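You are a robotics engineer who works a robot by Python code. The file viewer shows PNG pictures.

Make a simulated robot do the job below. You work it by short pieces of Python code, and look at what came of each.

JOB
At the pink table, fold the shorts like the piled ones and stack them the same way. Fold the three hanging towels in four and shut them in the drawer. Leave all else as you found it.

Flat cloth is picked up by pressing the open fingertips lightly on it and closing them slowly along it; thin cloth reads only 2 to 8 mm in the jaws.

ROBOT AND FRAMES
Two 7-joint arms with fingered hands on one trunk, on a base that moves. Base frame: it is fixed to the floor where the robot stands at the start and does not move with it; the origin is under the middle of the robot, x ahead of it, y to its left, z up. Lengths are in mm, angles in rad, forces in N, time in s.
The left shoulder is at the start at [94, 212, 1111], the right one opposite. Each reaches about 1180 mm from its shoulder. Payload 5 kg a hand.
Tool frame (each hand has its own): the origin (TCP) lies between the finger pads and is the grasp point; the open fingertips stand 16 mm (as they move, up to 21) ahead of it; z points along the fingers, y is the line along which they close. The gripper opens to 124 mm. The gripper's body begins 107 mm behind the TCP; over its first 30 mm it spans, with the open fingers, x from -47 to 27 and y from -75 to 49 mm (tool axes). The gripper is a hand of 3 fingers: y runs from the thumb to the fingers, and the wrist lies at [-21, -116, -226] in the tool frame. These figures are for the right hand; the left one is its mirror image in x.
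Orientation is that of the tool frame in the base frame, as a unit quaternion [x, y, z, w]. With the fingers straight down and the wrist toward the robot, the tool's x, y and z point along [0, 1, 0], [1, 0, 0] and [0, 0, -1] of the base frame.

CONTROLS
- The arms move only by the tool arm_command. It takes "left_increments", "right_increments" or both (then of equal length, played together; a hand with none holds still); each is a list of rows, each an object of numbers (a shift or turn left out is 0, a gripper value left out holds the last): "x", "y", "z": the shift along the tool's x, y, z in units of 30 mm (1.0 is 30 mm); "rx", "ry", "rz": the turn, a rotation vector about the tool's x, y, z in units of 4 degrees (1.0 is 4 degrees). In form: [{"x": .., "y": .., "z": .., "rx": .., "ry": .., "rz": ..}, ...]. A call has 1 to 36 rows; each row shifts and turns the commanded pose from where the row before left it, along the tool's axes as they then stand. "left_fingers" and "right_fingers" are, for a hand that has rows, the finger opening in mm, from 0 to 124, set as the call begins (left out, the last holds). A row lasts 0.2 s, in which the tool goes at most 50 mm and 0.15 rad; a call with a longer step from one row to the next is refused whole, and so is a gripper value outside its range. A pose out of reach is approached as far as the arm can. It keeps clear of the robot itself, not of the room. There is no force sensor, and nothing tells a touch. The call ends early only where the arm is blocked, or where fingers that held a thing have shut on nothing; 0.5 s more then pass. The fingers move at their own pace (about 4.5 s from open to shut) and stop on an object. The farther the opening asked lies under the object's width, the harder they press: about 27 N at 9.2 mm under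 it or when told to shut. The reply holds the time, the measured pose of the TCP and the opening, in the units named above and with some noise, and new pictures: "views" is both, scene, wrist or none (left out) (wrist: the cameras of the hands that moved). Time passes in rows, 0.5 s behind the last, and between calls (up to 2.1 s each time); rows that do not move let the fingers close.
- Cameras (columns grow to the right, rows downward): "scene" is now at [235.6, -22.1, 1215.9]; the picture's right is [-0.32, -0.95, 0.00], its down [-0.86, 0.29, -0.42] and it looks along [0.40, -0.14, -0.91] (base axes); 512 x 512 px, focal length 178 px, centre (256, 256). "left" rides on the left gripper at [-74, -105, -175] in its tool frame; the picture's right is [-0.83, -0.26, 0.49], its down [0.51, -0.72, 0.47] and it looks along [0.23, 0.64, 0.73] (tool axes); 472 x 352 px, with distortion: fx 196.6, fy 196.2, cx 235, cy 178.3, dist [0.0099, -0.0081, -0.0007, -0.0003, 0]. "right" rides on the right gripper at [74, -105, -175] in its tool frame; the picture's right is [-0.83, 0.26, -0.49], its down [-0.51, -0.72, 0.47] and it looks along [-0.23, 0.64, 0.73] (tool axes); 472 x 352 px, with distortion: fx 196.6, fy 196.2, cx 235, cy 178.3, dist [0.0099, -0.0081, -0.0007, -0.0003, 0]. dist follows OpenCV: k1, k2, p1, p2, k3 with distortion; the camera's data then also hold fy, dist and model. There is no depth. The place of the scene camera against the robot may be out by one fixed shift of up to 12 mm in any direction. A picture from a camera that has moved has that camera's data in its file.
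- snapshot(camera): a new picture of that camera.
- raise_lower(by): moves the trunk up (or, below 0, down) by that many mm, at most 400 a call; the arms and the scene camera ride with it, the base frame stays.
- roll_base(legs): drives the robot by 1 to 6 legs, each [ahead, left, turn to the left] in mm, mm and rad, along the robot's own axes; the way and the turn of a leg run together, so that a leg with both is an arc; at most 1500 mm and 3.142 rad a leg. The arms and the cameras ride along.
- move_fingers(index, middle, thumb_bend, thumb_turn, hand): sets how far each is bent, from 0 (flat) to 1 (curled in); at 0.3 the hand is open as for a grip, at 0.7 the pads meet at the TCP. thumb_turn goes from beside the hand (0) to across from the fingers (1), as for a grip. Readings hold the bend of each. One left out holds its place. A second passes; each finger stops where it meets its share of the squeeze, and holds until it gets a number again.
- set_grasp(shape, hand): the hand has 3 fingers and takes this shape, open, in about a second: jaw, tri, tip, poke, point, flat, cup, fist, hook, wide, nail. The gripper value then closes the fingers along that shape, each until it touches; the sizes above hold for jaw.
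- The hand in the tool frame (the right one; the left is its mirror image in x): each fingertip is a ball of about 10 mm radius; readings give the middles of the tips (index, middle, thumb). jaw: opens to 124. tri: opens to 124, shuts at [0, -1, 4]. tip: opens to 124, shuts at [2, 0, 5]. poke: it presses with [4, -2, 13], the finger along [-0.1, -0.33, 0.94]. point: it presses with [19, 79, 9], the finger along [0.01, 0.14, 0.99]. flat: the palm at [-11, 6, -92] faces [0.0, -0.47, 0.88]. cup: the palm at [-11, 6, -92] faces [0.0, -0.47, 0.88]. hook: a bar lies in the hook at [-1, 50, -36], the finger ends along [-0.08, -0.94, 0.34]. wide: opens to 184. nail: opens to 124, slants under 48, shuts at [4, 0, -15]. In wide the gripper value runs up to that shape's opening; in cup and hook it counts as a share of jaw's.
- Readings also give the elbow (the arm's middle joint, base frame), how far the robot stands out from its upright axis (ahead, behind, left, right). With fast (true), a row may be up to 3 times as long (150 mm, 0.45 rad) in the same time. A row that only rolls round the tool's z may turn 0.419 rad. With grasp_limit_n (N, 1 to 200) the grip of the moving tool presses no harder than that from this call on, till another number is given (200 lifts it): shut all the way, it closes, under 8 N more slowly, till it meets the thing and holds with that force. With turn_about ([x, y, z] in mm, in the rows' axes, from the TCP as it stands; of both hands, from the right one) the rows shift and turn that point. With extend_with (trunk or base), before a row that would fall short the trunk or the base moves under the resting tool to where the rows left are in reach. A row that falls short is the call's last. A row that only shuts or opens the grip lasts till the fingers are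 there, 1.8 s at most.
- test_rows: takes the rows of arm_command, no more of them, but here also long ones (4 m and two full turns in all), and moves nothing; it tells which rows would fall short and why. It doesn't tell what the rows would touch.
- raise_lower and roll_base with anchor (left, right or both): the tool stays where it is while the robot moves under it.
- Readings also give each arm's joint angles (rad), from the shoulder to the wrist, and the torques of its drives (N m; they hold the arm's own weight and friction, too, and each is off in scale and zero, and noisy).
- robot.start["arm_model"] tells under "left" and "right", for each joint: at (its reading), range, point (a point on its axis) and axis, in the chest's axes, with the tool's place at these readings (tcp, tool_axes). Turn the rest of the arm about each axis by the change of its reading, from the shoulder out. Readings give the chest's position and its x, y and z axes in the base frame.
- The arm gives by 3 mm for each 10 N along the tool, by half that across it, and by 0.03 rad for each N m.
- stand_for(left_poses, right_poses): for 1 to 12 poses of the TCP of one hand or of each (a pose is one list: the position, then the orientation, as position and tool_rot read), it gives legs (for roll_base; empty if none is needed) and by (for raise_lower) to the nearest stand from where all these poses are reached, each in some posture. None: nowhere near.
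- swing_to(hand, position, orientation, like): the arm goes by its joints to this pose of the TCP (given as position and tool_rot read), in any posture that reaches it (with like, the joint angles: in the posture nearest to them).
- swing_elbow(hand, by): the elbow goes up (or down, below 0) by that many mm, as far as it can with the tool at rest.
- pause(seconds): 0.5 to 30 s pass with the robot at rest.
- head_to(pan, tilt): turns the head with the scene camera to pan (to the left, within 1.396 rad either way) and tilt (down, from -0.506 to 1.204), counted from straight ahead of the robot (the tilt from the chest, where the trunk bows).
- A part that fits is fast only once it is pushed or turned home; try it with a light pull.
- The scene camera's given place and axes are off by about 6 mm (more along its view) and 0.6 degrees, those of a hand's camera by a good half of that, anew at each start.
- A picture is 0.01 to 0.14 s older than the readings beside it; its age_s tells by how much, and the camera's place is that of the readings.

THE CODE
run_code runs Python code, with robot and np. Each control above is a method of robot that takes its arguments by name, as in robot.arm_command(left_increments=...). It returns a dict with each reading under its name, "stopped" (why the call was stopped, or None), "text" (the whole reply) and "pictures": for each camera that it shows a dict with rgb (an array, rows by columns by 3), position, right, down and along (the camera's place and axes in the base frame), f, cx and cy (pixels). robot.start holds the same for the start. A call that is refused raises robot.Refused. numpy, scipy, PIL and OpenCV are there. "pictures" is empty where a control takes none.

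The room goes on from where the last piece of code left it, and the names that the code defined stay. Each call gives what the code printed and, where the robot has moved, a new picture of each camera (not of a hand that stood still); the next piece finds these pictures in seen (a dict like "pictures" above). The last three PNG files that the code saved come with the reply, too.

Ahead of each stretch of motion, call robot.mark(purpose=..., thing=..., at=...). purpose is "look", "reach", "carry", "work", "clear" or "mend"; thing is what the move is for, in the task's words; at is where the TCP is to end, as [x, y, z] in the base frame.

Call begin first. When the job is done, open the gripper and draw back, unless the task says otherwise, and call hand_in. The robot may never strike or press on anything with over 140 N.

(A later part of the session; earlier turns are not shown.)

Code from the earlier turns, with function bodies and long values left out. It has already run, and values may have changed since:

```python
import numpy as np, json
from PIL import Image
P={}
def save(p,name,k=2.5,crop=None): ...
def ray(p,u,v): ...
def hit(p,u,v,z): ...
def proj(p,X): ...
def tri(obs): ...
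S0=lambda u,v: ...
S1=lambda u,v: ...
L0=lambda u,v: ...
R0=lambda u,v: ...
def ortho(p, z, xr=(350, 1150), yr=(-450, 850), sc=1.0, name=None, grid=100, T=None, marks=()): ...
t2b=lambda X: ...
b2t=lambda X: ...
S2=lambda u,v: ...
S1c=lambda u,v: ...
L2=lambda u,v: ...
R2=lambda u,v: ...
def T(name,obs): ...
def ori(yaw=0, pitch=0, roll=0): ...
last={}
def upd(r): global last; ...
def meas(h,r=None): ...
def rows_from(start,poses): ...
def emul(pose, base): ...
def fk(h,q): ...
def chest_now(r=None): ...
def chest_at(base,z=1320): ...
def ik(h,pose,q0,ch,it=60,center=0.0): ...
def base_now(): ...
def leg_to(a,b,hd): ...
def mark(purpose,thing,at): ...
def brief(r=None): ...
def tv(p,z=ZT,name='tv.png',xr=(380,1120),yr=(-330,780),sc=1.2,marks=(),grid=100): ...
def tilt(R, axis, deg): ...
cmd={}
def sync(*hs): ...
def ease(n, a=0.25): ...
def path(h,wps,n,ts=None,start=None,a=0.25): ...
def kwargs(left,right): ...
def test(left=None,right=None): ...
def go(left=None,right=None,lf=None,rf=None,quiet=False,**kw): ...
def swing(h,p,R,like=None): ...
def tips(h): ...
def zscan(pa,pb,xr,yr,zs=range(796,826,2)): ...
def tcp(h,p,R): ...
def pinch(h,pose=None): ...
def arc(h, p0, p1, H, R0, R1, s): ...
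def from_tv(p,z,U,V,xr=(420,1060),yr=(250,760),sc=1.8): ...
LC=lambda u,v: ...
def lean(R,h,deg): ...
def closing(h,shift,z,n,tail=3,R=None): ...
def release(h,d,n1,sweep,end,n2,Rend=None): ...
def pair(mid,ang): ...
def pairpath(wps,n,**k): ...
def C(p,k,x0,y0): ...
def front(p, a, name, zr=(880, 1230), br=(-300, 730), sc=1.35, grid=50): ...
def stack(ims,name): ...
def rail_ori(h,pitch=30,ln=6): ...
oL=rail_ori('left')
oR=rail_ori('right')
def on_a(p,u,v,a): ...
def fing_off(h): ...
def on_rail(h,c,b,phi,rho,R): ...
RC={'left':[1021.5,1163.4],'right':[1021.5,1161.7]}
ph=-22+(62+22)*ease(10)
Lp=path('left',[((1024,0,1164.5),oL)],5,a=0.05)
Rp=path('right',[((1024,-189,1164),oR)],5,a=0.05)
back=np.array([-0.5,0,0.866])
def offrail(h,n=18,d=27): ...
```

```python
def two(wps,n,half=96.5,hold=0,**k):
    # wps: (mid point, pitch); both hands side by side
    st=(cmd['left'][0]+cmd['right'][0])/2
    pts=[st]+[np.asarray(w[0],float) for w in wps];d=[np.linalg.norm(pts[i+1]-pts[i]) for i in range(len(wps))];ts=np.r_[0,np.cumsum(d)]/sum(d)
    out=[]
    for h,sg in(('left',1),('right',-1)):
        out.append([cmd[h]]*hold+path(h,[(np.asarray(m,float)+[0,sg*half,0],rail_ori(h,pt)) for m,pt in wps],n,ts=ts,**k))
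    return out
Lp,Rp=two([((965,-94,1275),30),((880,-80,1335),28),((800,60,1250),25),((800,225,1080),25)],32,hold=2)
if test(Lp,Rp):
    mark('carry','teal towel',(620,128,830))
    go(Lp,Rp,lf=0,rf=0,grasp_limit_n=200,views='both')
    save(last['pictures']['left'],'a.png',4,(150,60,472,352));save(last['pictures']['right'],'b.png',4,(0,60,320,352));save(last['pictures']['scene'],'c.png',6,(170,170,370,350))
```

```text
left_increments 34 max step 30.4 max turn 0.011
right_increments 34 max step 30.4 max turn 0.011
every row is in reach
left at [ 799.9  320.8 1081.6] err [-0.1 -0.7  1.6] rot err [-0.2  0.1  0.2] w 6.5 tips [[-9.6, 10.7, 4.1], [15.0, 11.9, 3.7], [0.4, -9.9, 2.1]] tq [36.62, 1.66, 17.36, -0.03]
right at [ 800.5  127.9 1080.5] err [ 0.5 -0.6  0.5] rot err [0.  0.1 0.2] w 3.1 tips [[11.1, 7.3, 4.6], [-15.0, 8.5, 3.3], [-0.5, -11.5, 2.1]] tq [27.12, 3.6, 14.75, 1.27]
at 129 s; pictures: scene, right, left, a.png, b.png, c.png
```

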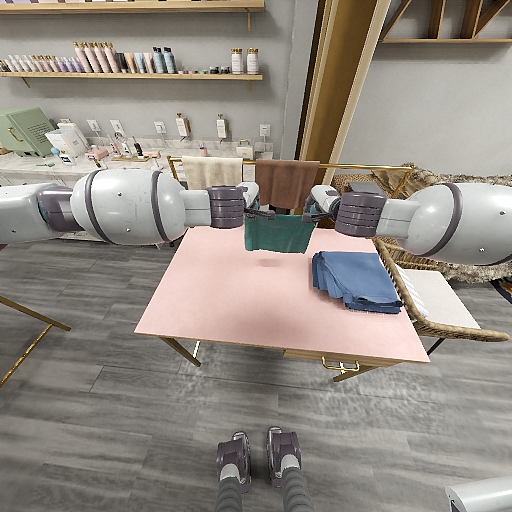

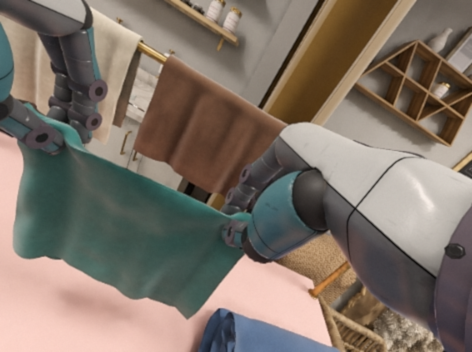

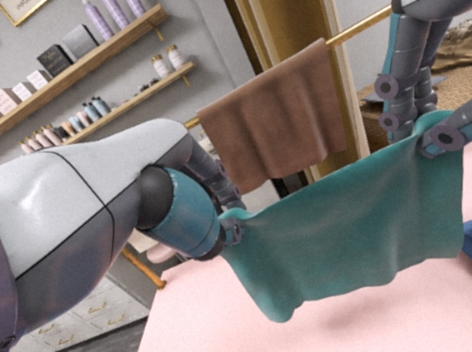

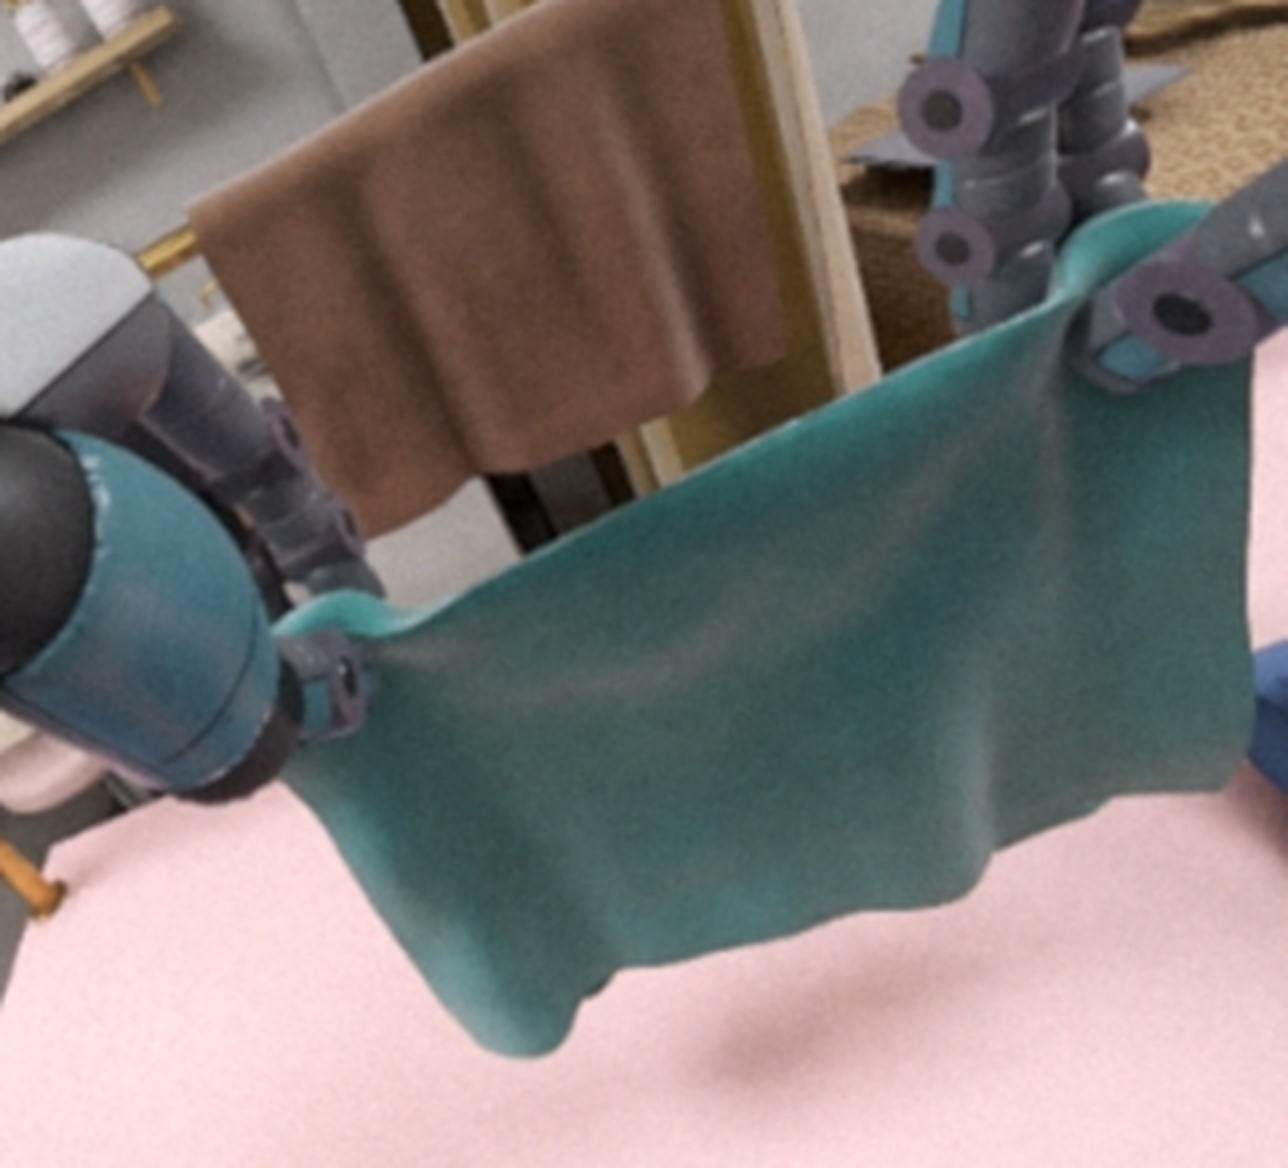

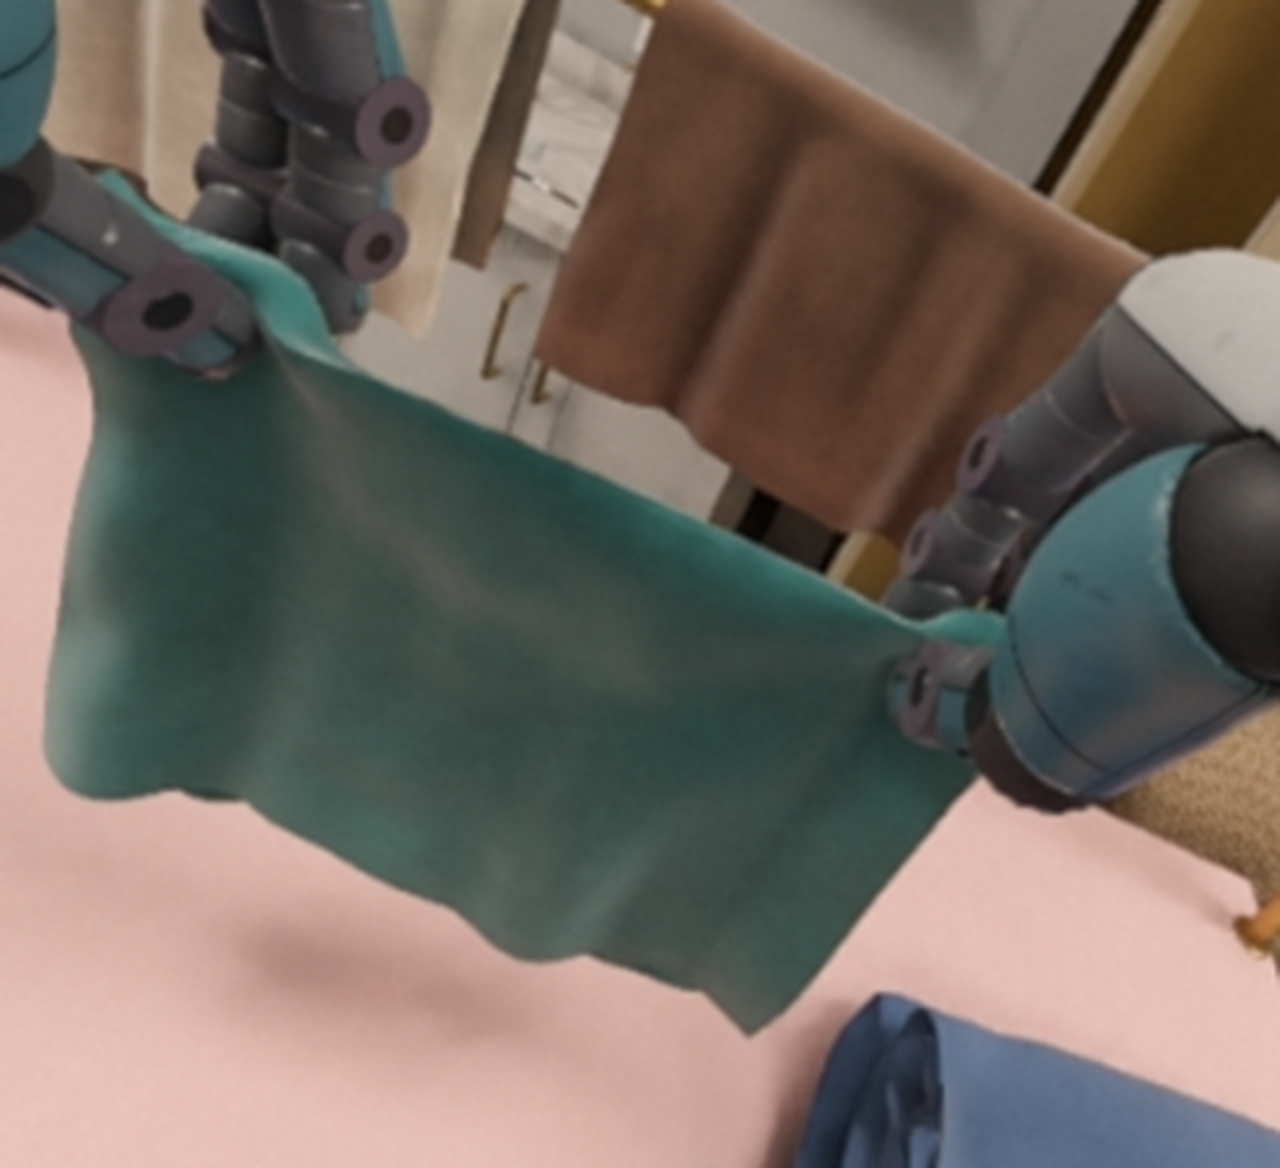

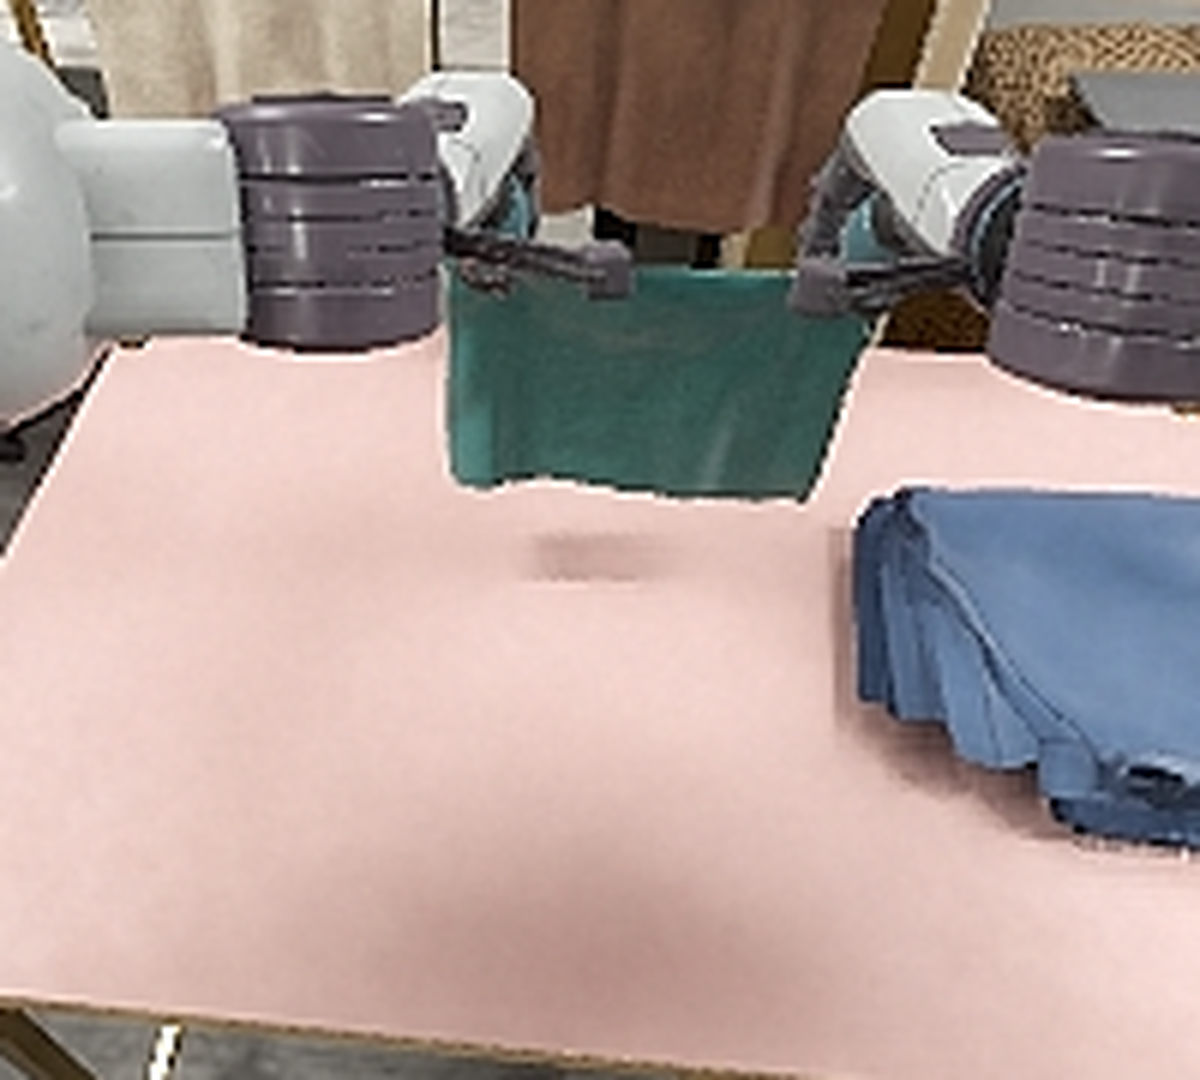

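```python
Lp,Rp=two([((785,228,1003),25),((690,230,897),20),((592,230,831),14)],20)
if test(Lp,Rp):
    go(Lp,Rp,views='both')
    XT=dict(xr=(500,880),yr=(40,440),sc=2.8,grid=50)
    tv(last['pictures']['left'],812,'a.png',**XT);tv(last['pictures']['right'],812,'b.png',**XT);tv(last['pictures']['scene'],814,'c.png',**XT)
```

```text
left_increments 20 max step 23.4 max turn 0.019
right_increments 20 max step 23.4 max turn 0.019
every row is in reach
left at [592.2 324.9 832.4] err [ 0.2 -1.6  1.4] rot err [-0.2  0.   0.1] w 5.1 tips [[-8.2, 10.5, 4.2], [15.9, 11.5, 3.8], [0.4, -9.9, 2.1]] tq [27.67, 5.54, 12.27, 7.58]
right at [592.2 131.6 831.1] err [ 0.2 -1.9  0.1] rot err [-0.2  0.   0.1] w 1.4 tips [[11.1, 7.3, 4.6], [-15.0, 8.5, 3.3], [0.5, -13.1, 3.2]] tq [19.93, 11.39, 9.58, 9.09]
at 134 s; pictures: scene, right, left, a.png, b.png, c.png
```

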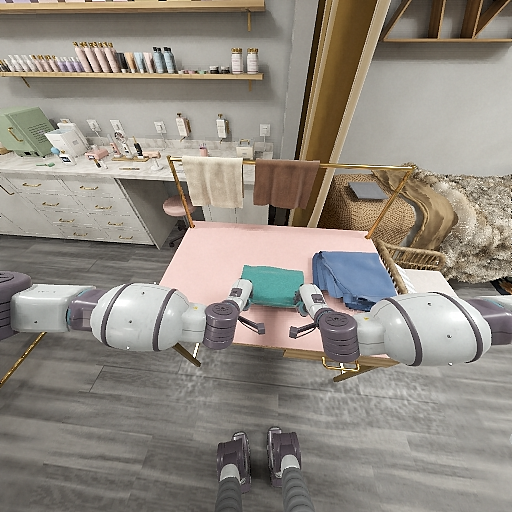

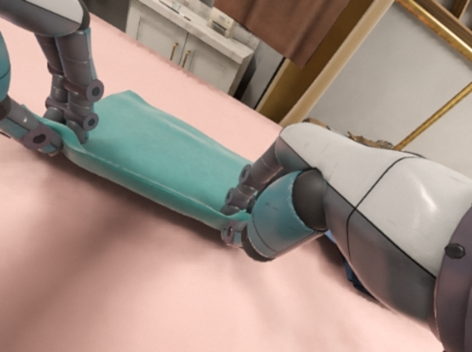

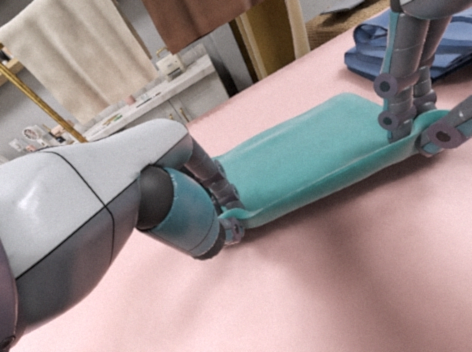

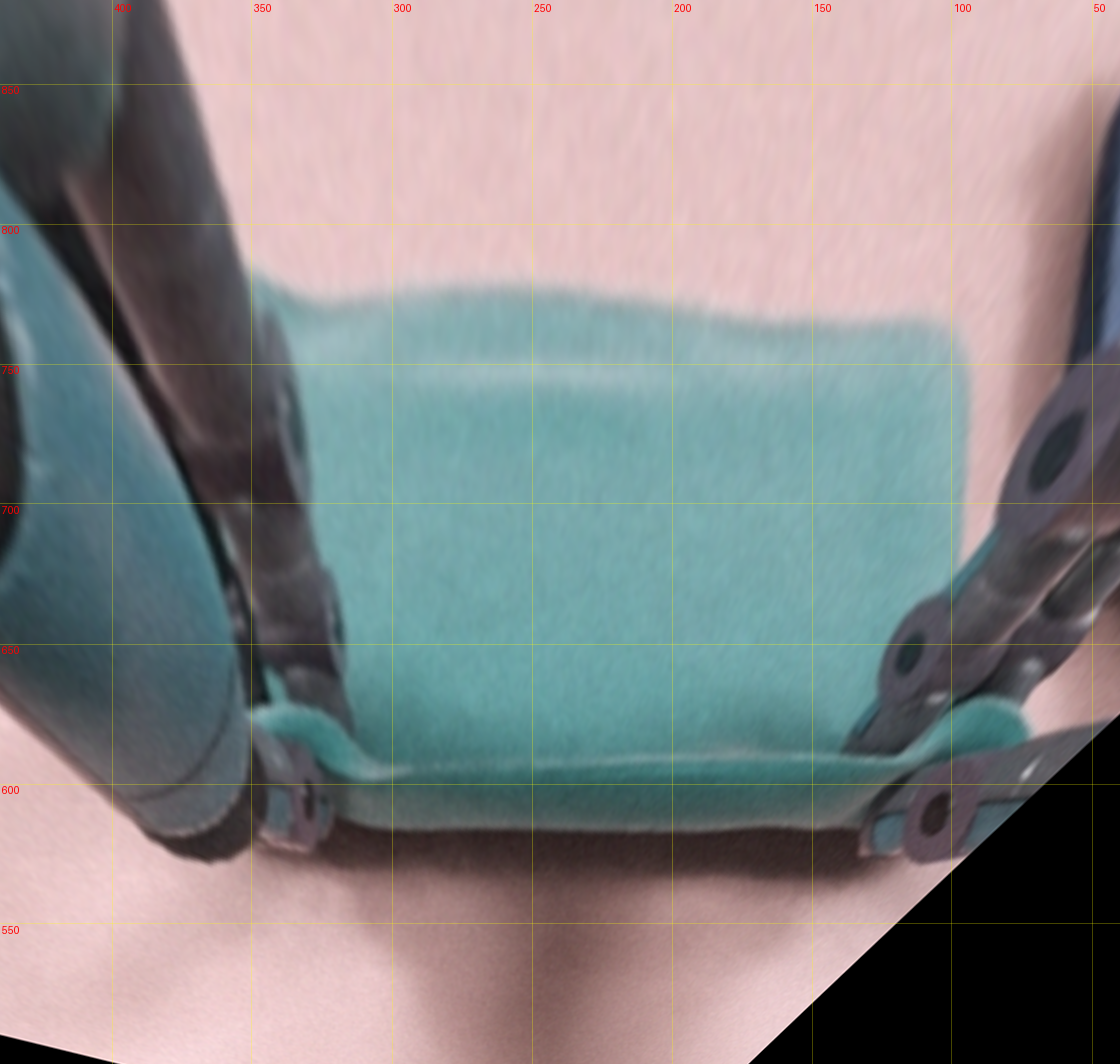

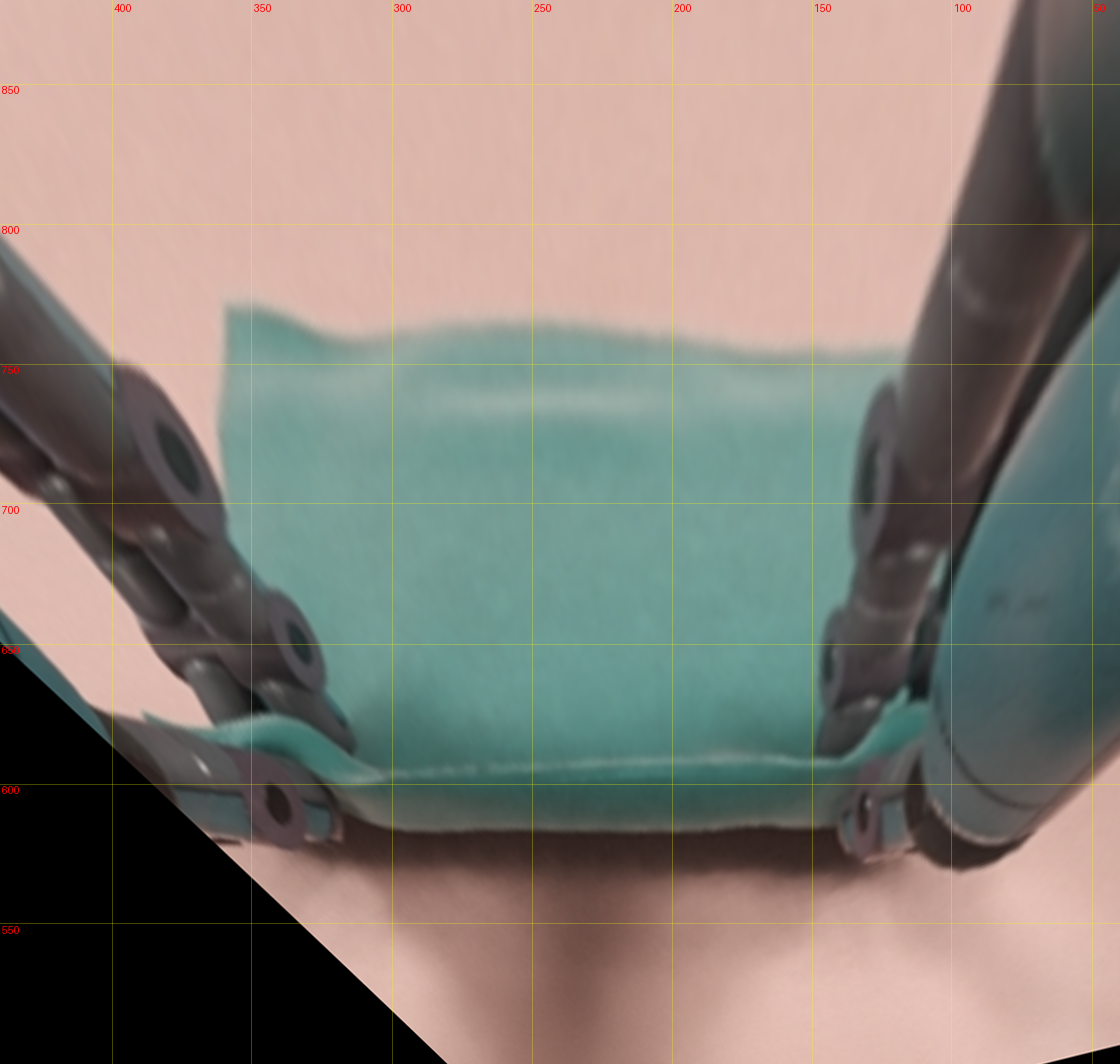

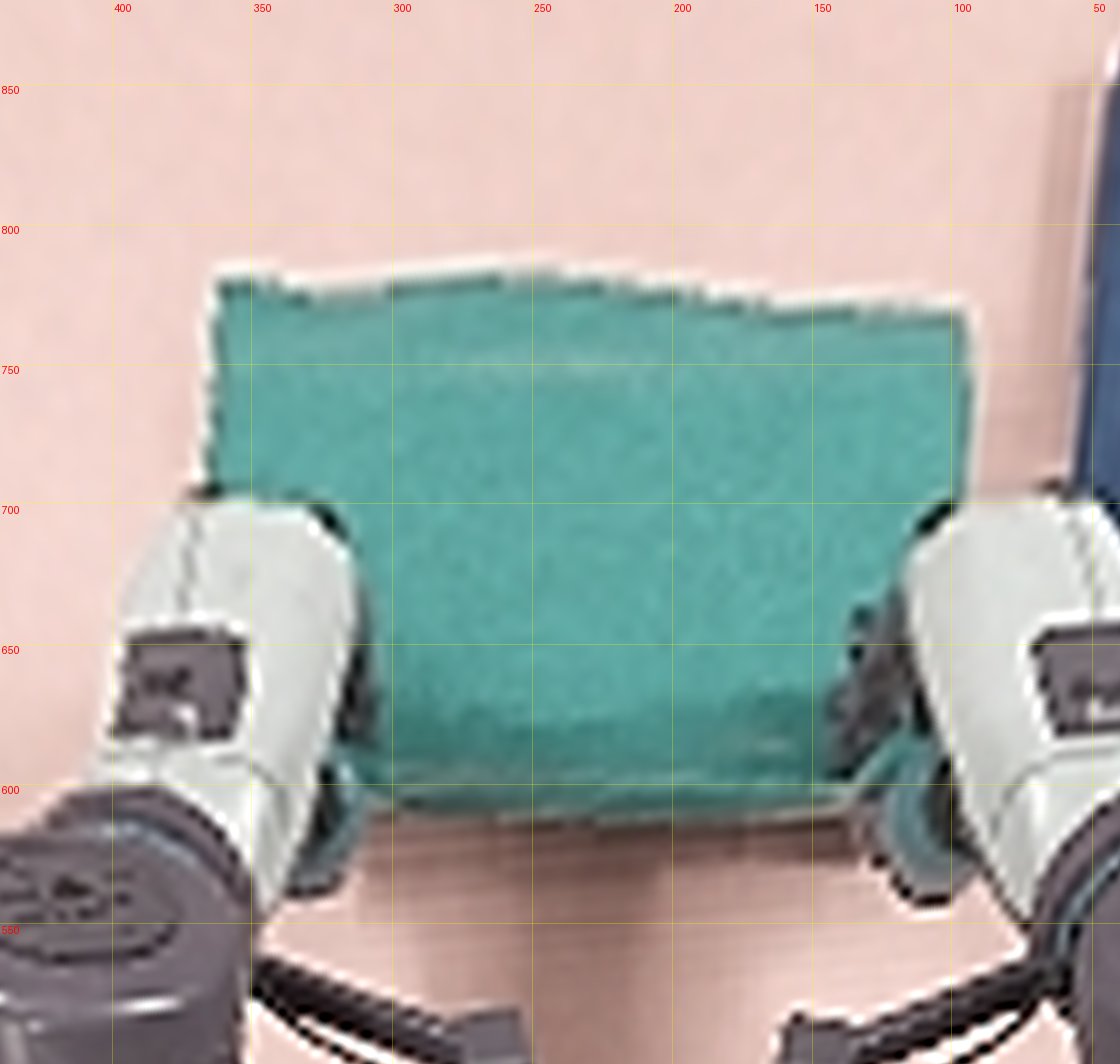

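```python
oLf=ori(-90,0);oRf=ori(90,0)
def chain(h,L,wps,n,**k): return L+path(h,wps,n,start=L[-1],**k)
def opening(h,d,n):
    p,R=cmd[h];return [(p+np.asarray(d,float)*i/n,R) for i in range(1,n+1)]
Lp=opening('left',(-18,0,3),6);Rp=opening('right',(-18,0,3),6)
Lp=chain('left',Lp,[((560,332,865),rail_ori('left',10)),((585,350,890),ori(-50,4)),((612,345,862),oLf)],20)
Rp=chain('right',Rp,[((560,135,865),rail_ori('right',10)),((690,190,905),ori(45,4)),((738,300,880),ori(82)),((738,338,862),oRf)],20)
if test(Lp,Rp):
    mark('reach','teal towel, left edge',(738,338,820))
    go(Lp,Rp,lf=40,rf=40,views='both');brief()
    save(last['pictures']['left'],'a.png',3);save(last['pictures']['right'],'b.png',3);tv(last['pictures']['scene'],814,'c.png',**XT)
```

```text
left_increments 26 max step 14.5 max turn 0.147
right_increments 26 max step 27.6 max turn 0.149
right hand would fall short: row 9, 10 (row 9: joint 4 at its end (1 is at the shoulder); short by 11.0 mm and 0.017 rad; another posture of the arm reaches the last pose; with extend_with the robot looks for a place from which the rows are in reach)
at 134 s; pictures: scene
```

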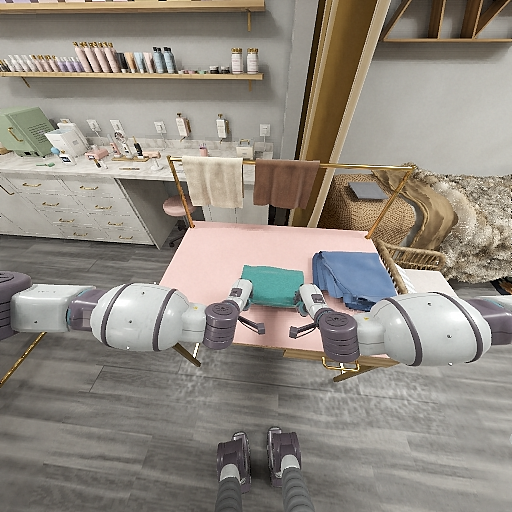

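```python
Lp=opening('left',(-16,0,3),6);Rp=opening('right',(-16,0,3),6)
Lp=chain('left',Lp,[((570,332,865),rail_ori('left',6)),((588,350,888),ori(-50,2)),((612,345,862),oLf)],22)
Rp=chain('right',Rp,[((574,135,865),rail_ori('right',4)),((690,190,900),ori(45,2)),((738,300,880),ori(82)),((738,338,862),oRf)],22)
if test(Lp,Rp):
    mark('reach','teal towel, left edge',(738,338,820))
    go(Lp,Rp,lf=40,rf=40,views='both');brief()
    save(last['pictures']['left'],'a.png',3);save(last['pictures']['right'],'b.png',3);tv(last['pictures']['scene'],814,'c.png',**XT)
```

```text
left_increments 28 max step 12.7 max turn 0.135
right_increments 28 max step 23.1 max turn 0.139
every row is in reach
left at [612.6 343.5 863.8] err [ 0.6 -1.5  1.8] rot err [ 0.1 -0.1  0.2] w 39.8 tips [[-9.3, 29.7, 5.7], [16.9, 28.9, 4.9], [0.5, -31.2, 4.3]] tq [35.97, 0.08, 14.81, 1.37]
right at [737.3 336.7 862.8] err [-0.7 -1.3  0.8] rot err [0.2 0.2 0.1] w 40.1 tips [[7.6, 29.5, 4.3], [-16.7, 30.0, 4.3], [-0.2, -30.6, 4.2]] tq [39.4, -0.77, 16.56, 1.03]
t 139.8 stopped None base [ 88.18 232.83   0.19] chest [ 116.92  239.06 1320.3 ]
left [612.6 343.5 863.8] z [ 0.  0. -1.] y [ 0. -1. -0.] w 39.8 q [ 1.99  0.63 -2.18  1.93  1.98 -0.49 -0.87] elb [ 442.  782. 1325.]
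right [737.3 336.7 862.8] z [-0.  0. -1.] y [-0.  1.  0.] w 40.1 q [ 1.81  0.68 -1.92  1.73  1.75 -0.57 -0.5 ] elb [ 612. -159. 1262.]
at 140 s; pictures: scene, right, left, a.png, b.png, c.png
```

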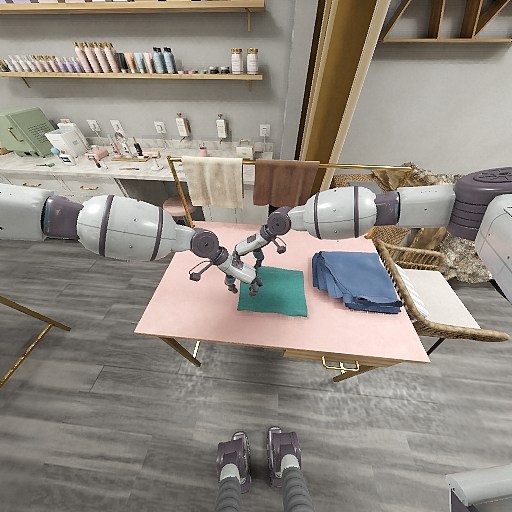

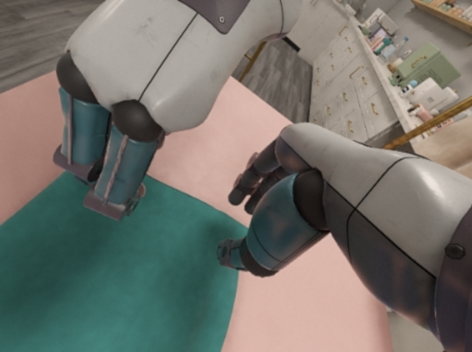

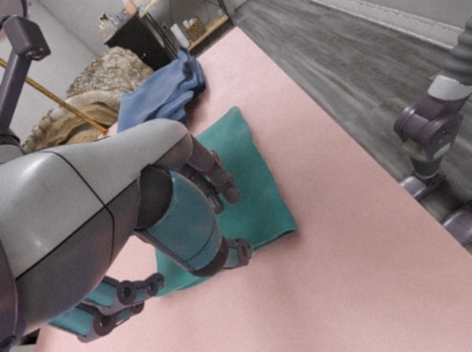

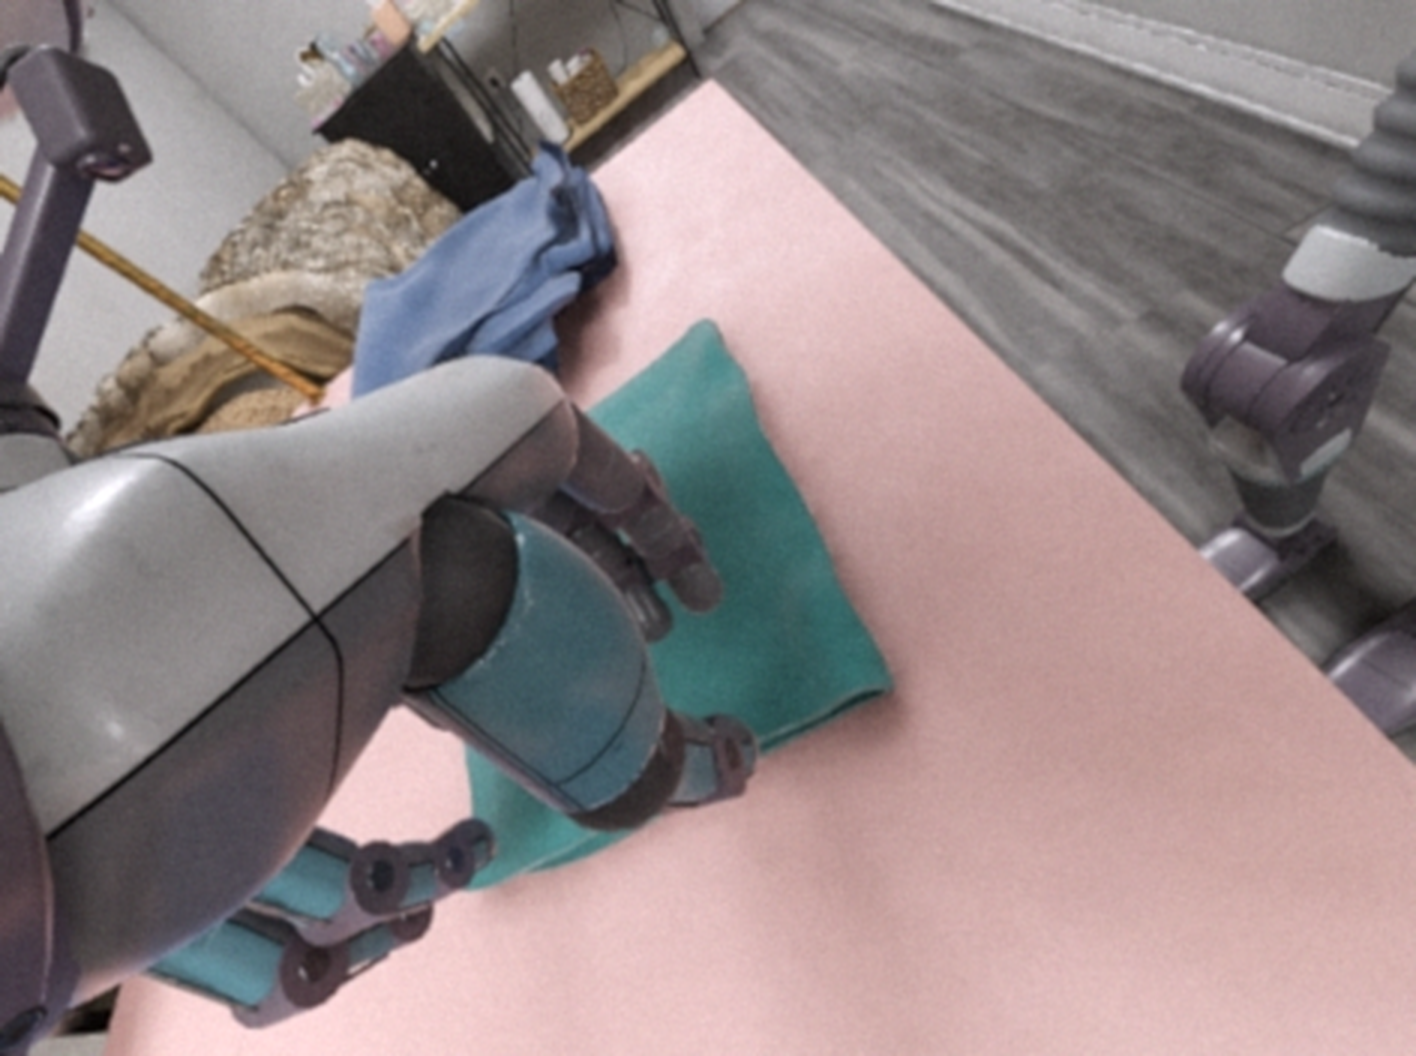

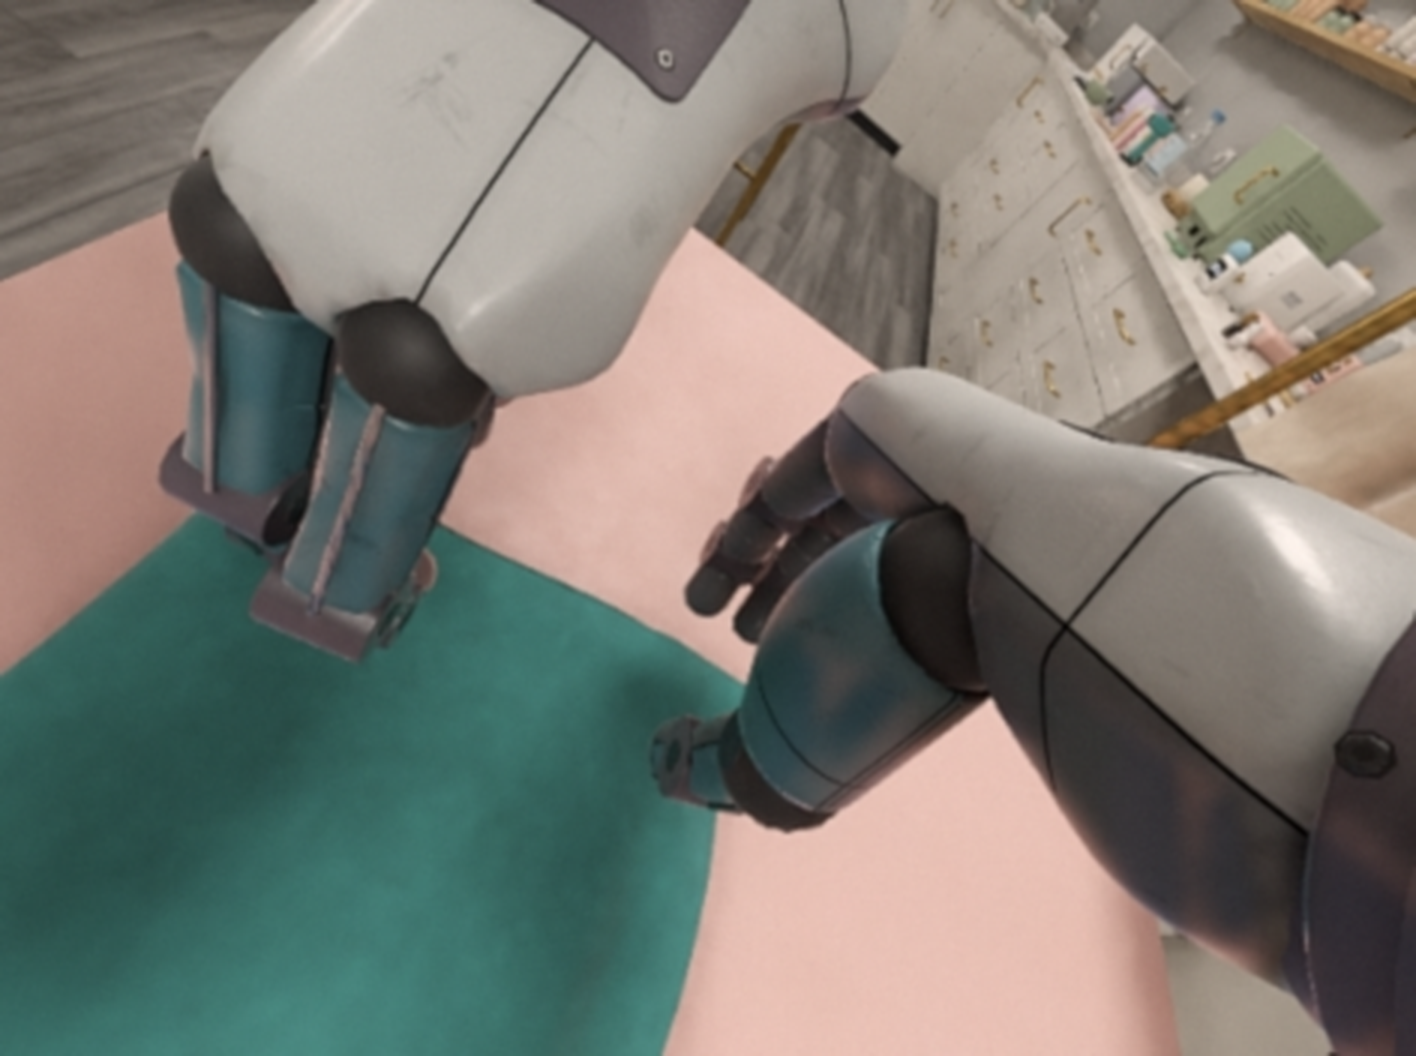

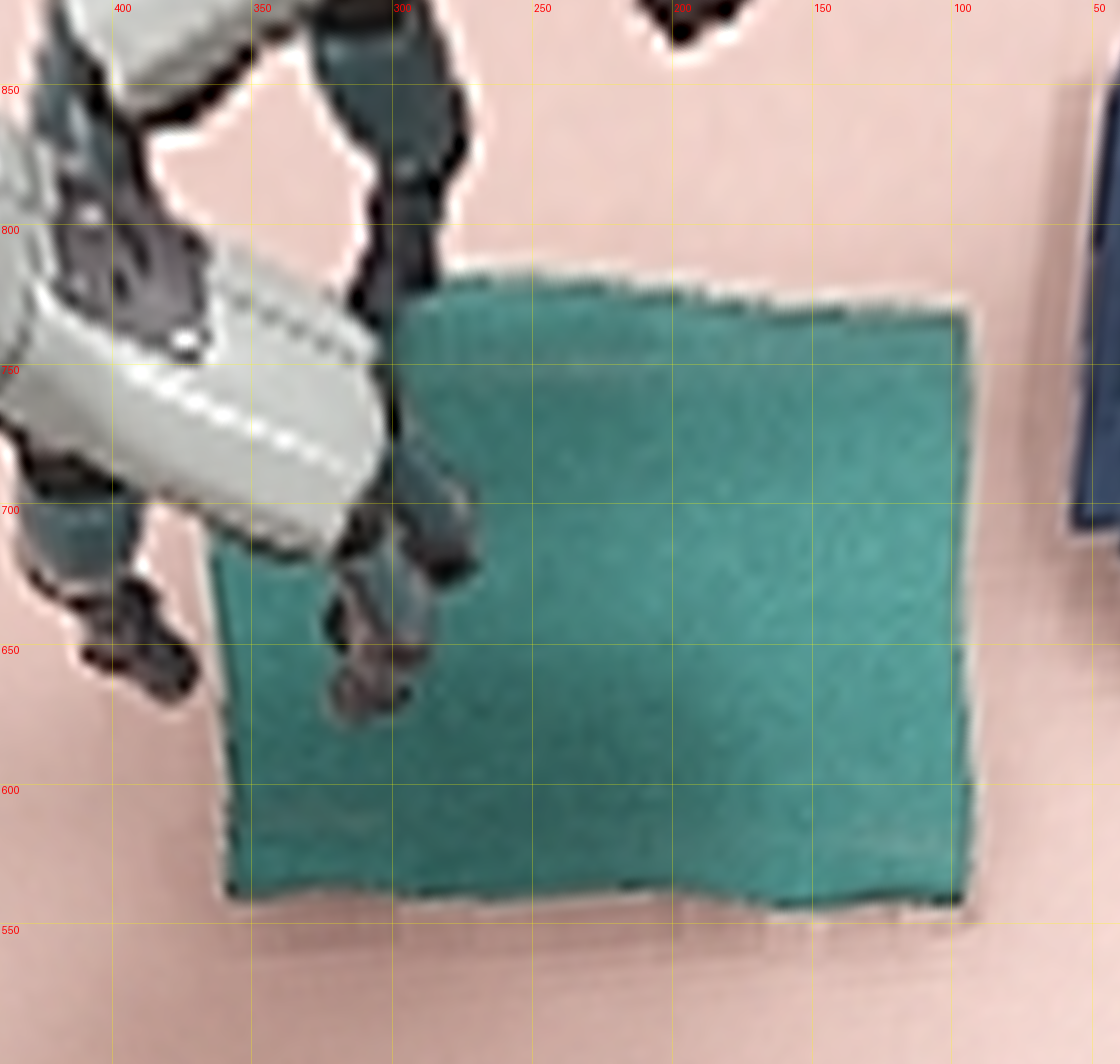

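```python
mk=np.r_[tips('left'),tips('right')];print(mk)
XE=dict(xr=(530,810),yr=(230,430),sc=3.6,grid=20)
def side(ims,name):
    im=Image.new('RGB',(sum(i.width for i in ims),max(i.height for i in ims)));x=0
    for i in ims: im.paste(i,(x,0));x+=i.width
    im.save(name)
side([tv(last['pictures'][h],810,None,marks=mk,**XE) for h in('left','right')],'a.png')
```

```text
[[603.43 313.75 858.02]
 [629.63 314.66 858.87]
 [612.97 374.69 859.57]
 [729.6  366.18 858.64]
 [753.9  366.73 858.54]
 [737.54 306.1  858.48]]
at 140 s; pictures: a.png
```

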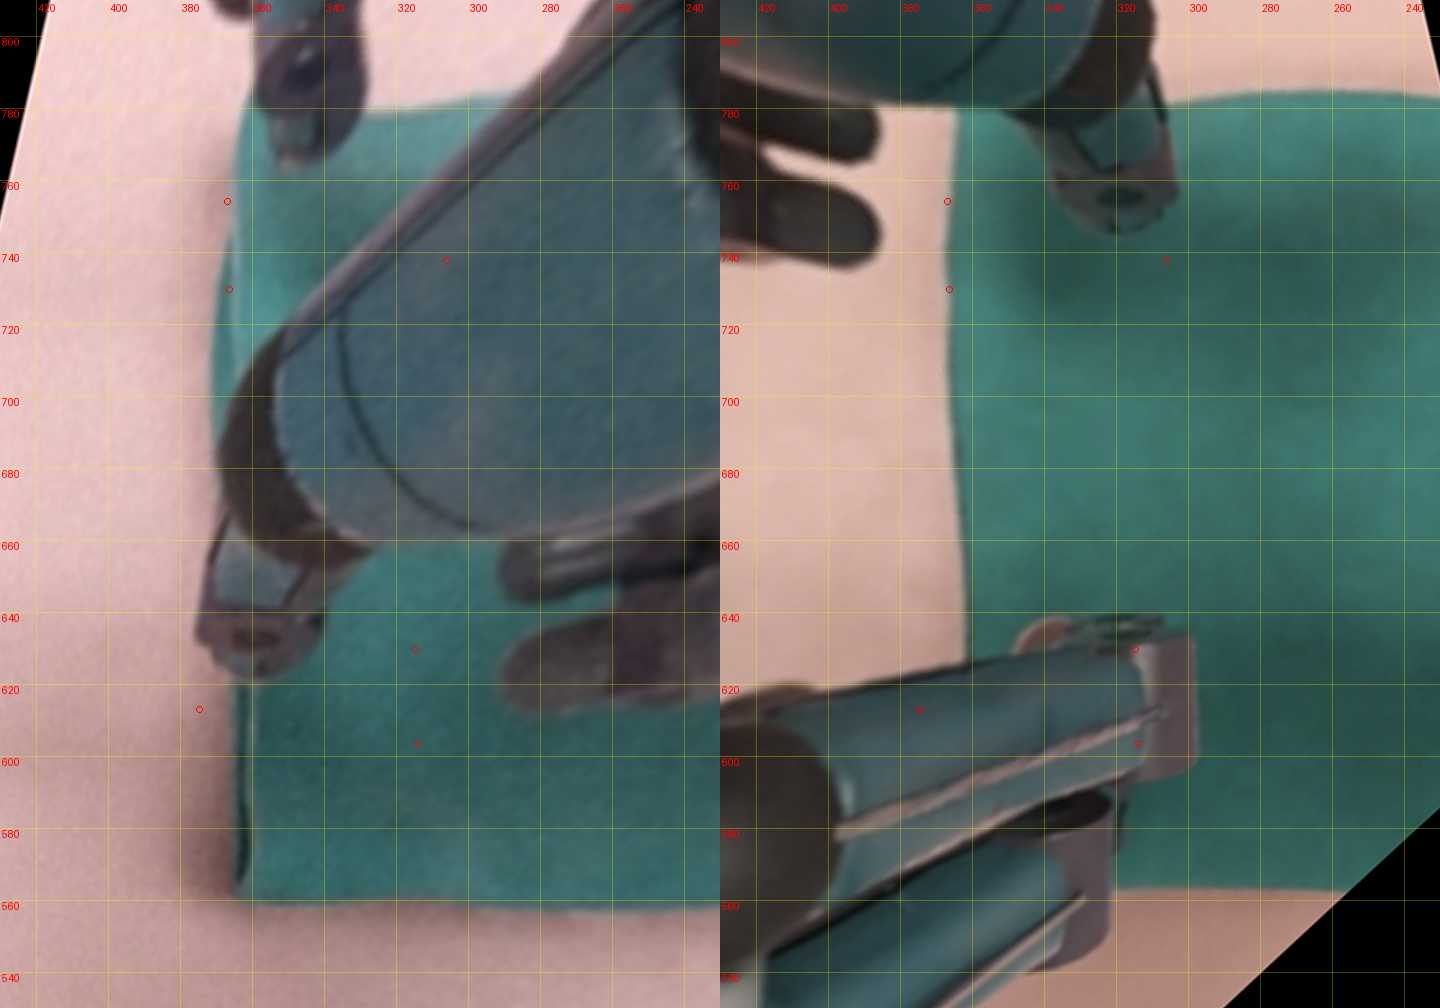

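```python
oLf=ori(-90,3.5);oRf=ori(90,-2.5)
go(path('left',[((600,348,819.5),oLf)],8),path('right',[((725,352,815),oRf)],8),views='wrist')
print(tips('left'),tips('right'))
save(last['pictures']['left'],'a.png',5,(130,130,330,330));save(last['pictures']['right'],'b.png',5,(100,120,300,320))
```

```text
left at [600.7 346.5 822.2] err [ 0.7 -1.5  2.7] rot err [-0.3 -0.3  0.2] w 40.1 tips [[-7.4, 29.9, 4.9], [15.5, 28.7, 3.9], [0.5, -31.2, 4.3]] tq [31.11, 1.16, 12.91, 2.88]
right at [725.1 350.8 818.6] err [ 0.1 -1.2  3.6] rot err [-0.2 -0.1  0.1] w 41.1 tips [[7.6, 29.5, 4.3], [-16.7, 30.0, 4.3], [-1.1, -33.0, 4.1]] tq [34.7, -1.83, 12.22, 1.21]
[[593.4  316.28 819.24]
 [616.29 317.64 820.28]
 [601.06 377.32 815.86]] [[717.45 380.04 812.87]
 [741.75 380.59 812.9 ]
 [726.29 317.64 816.09]]
at 142 s; pictures: scene, right, left, a.png, b.png
```

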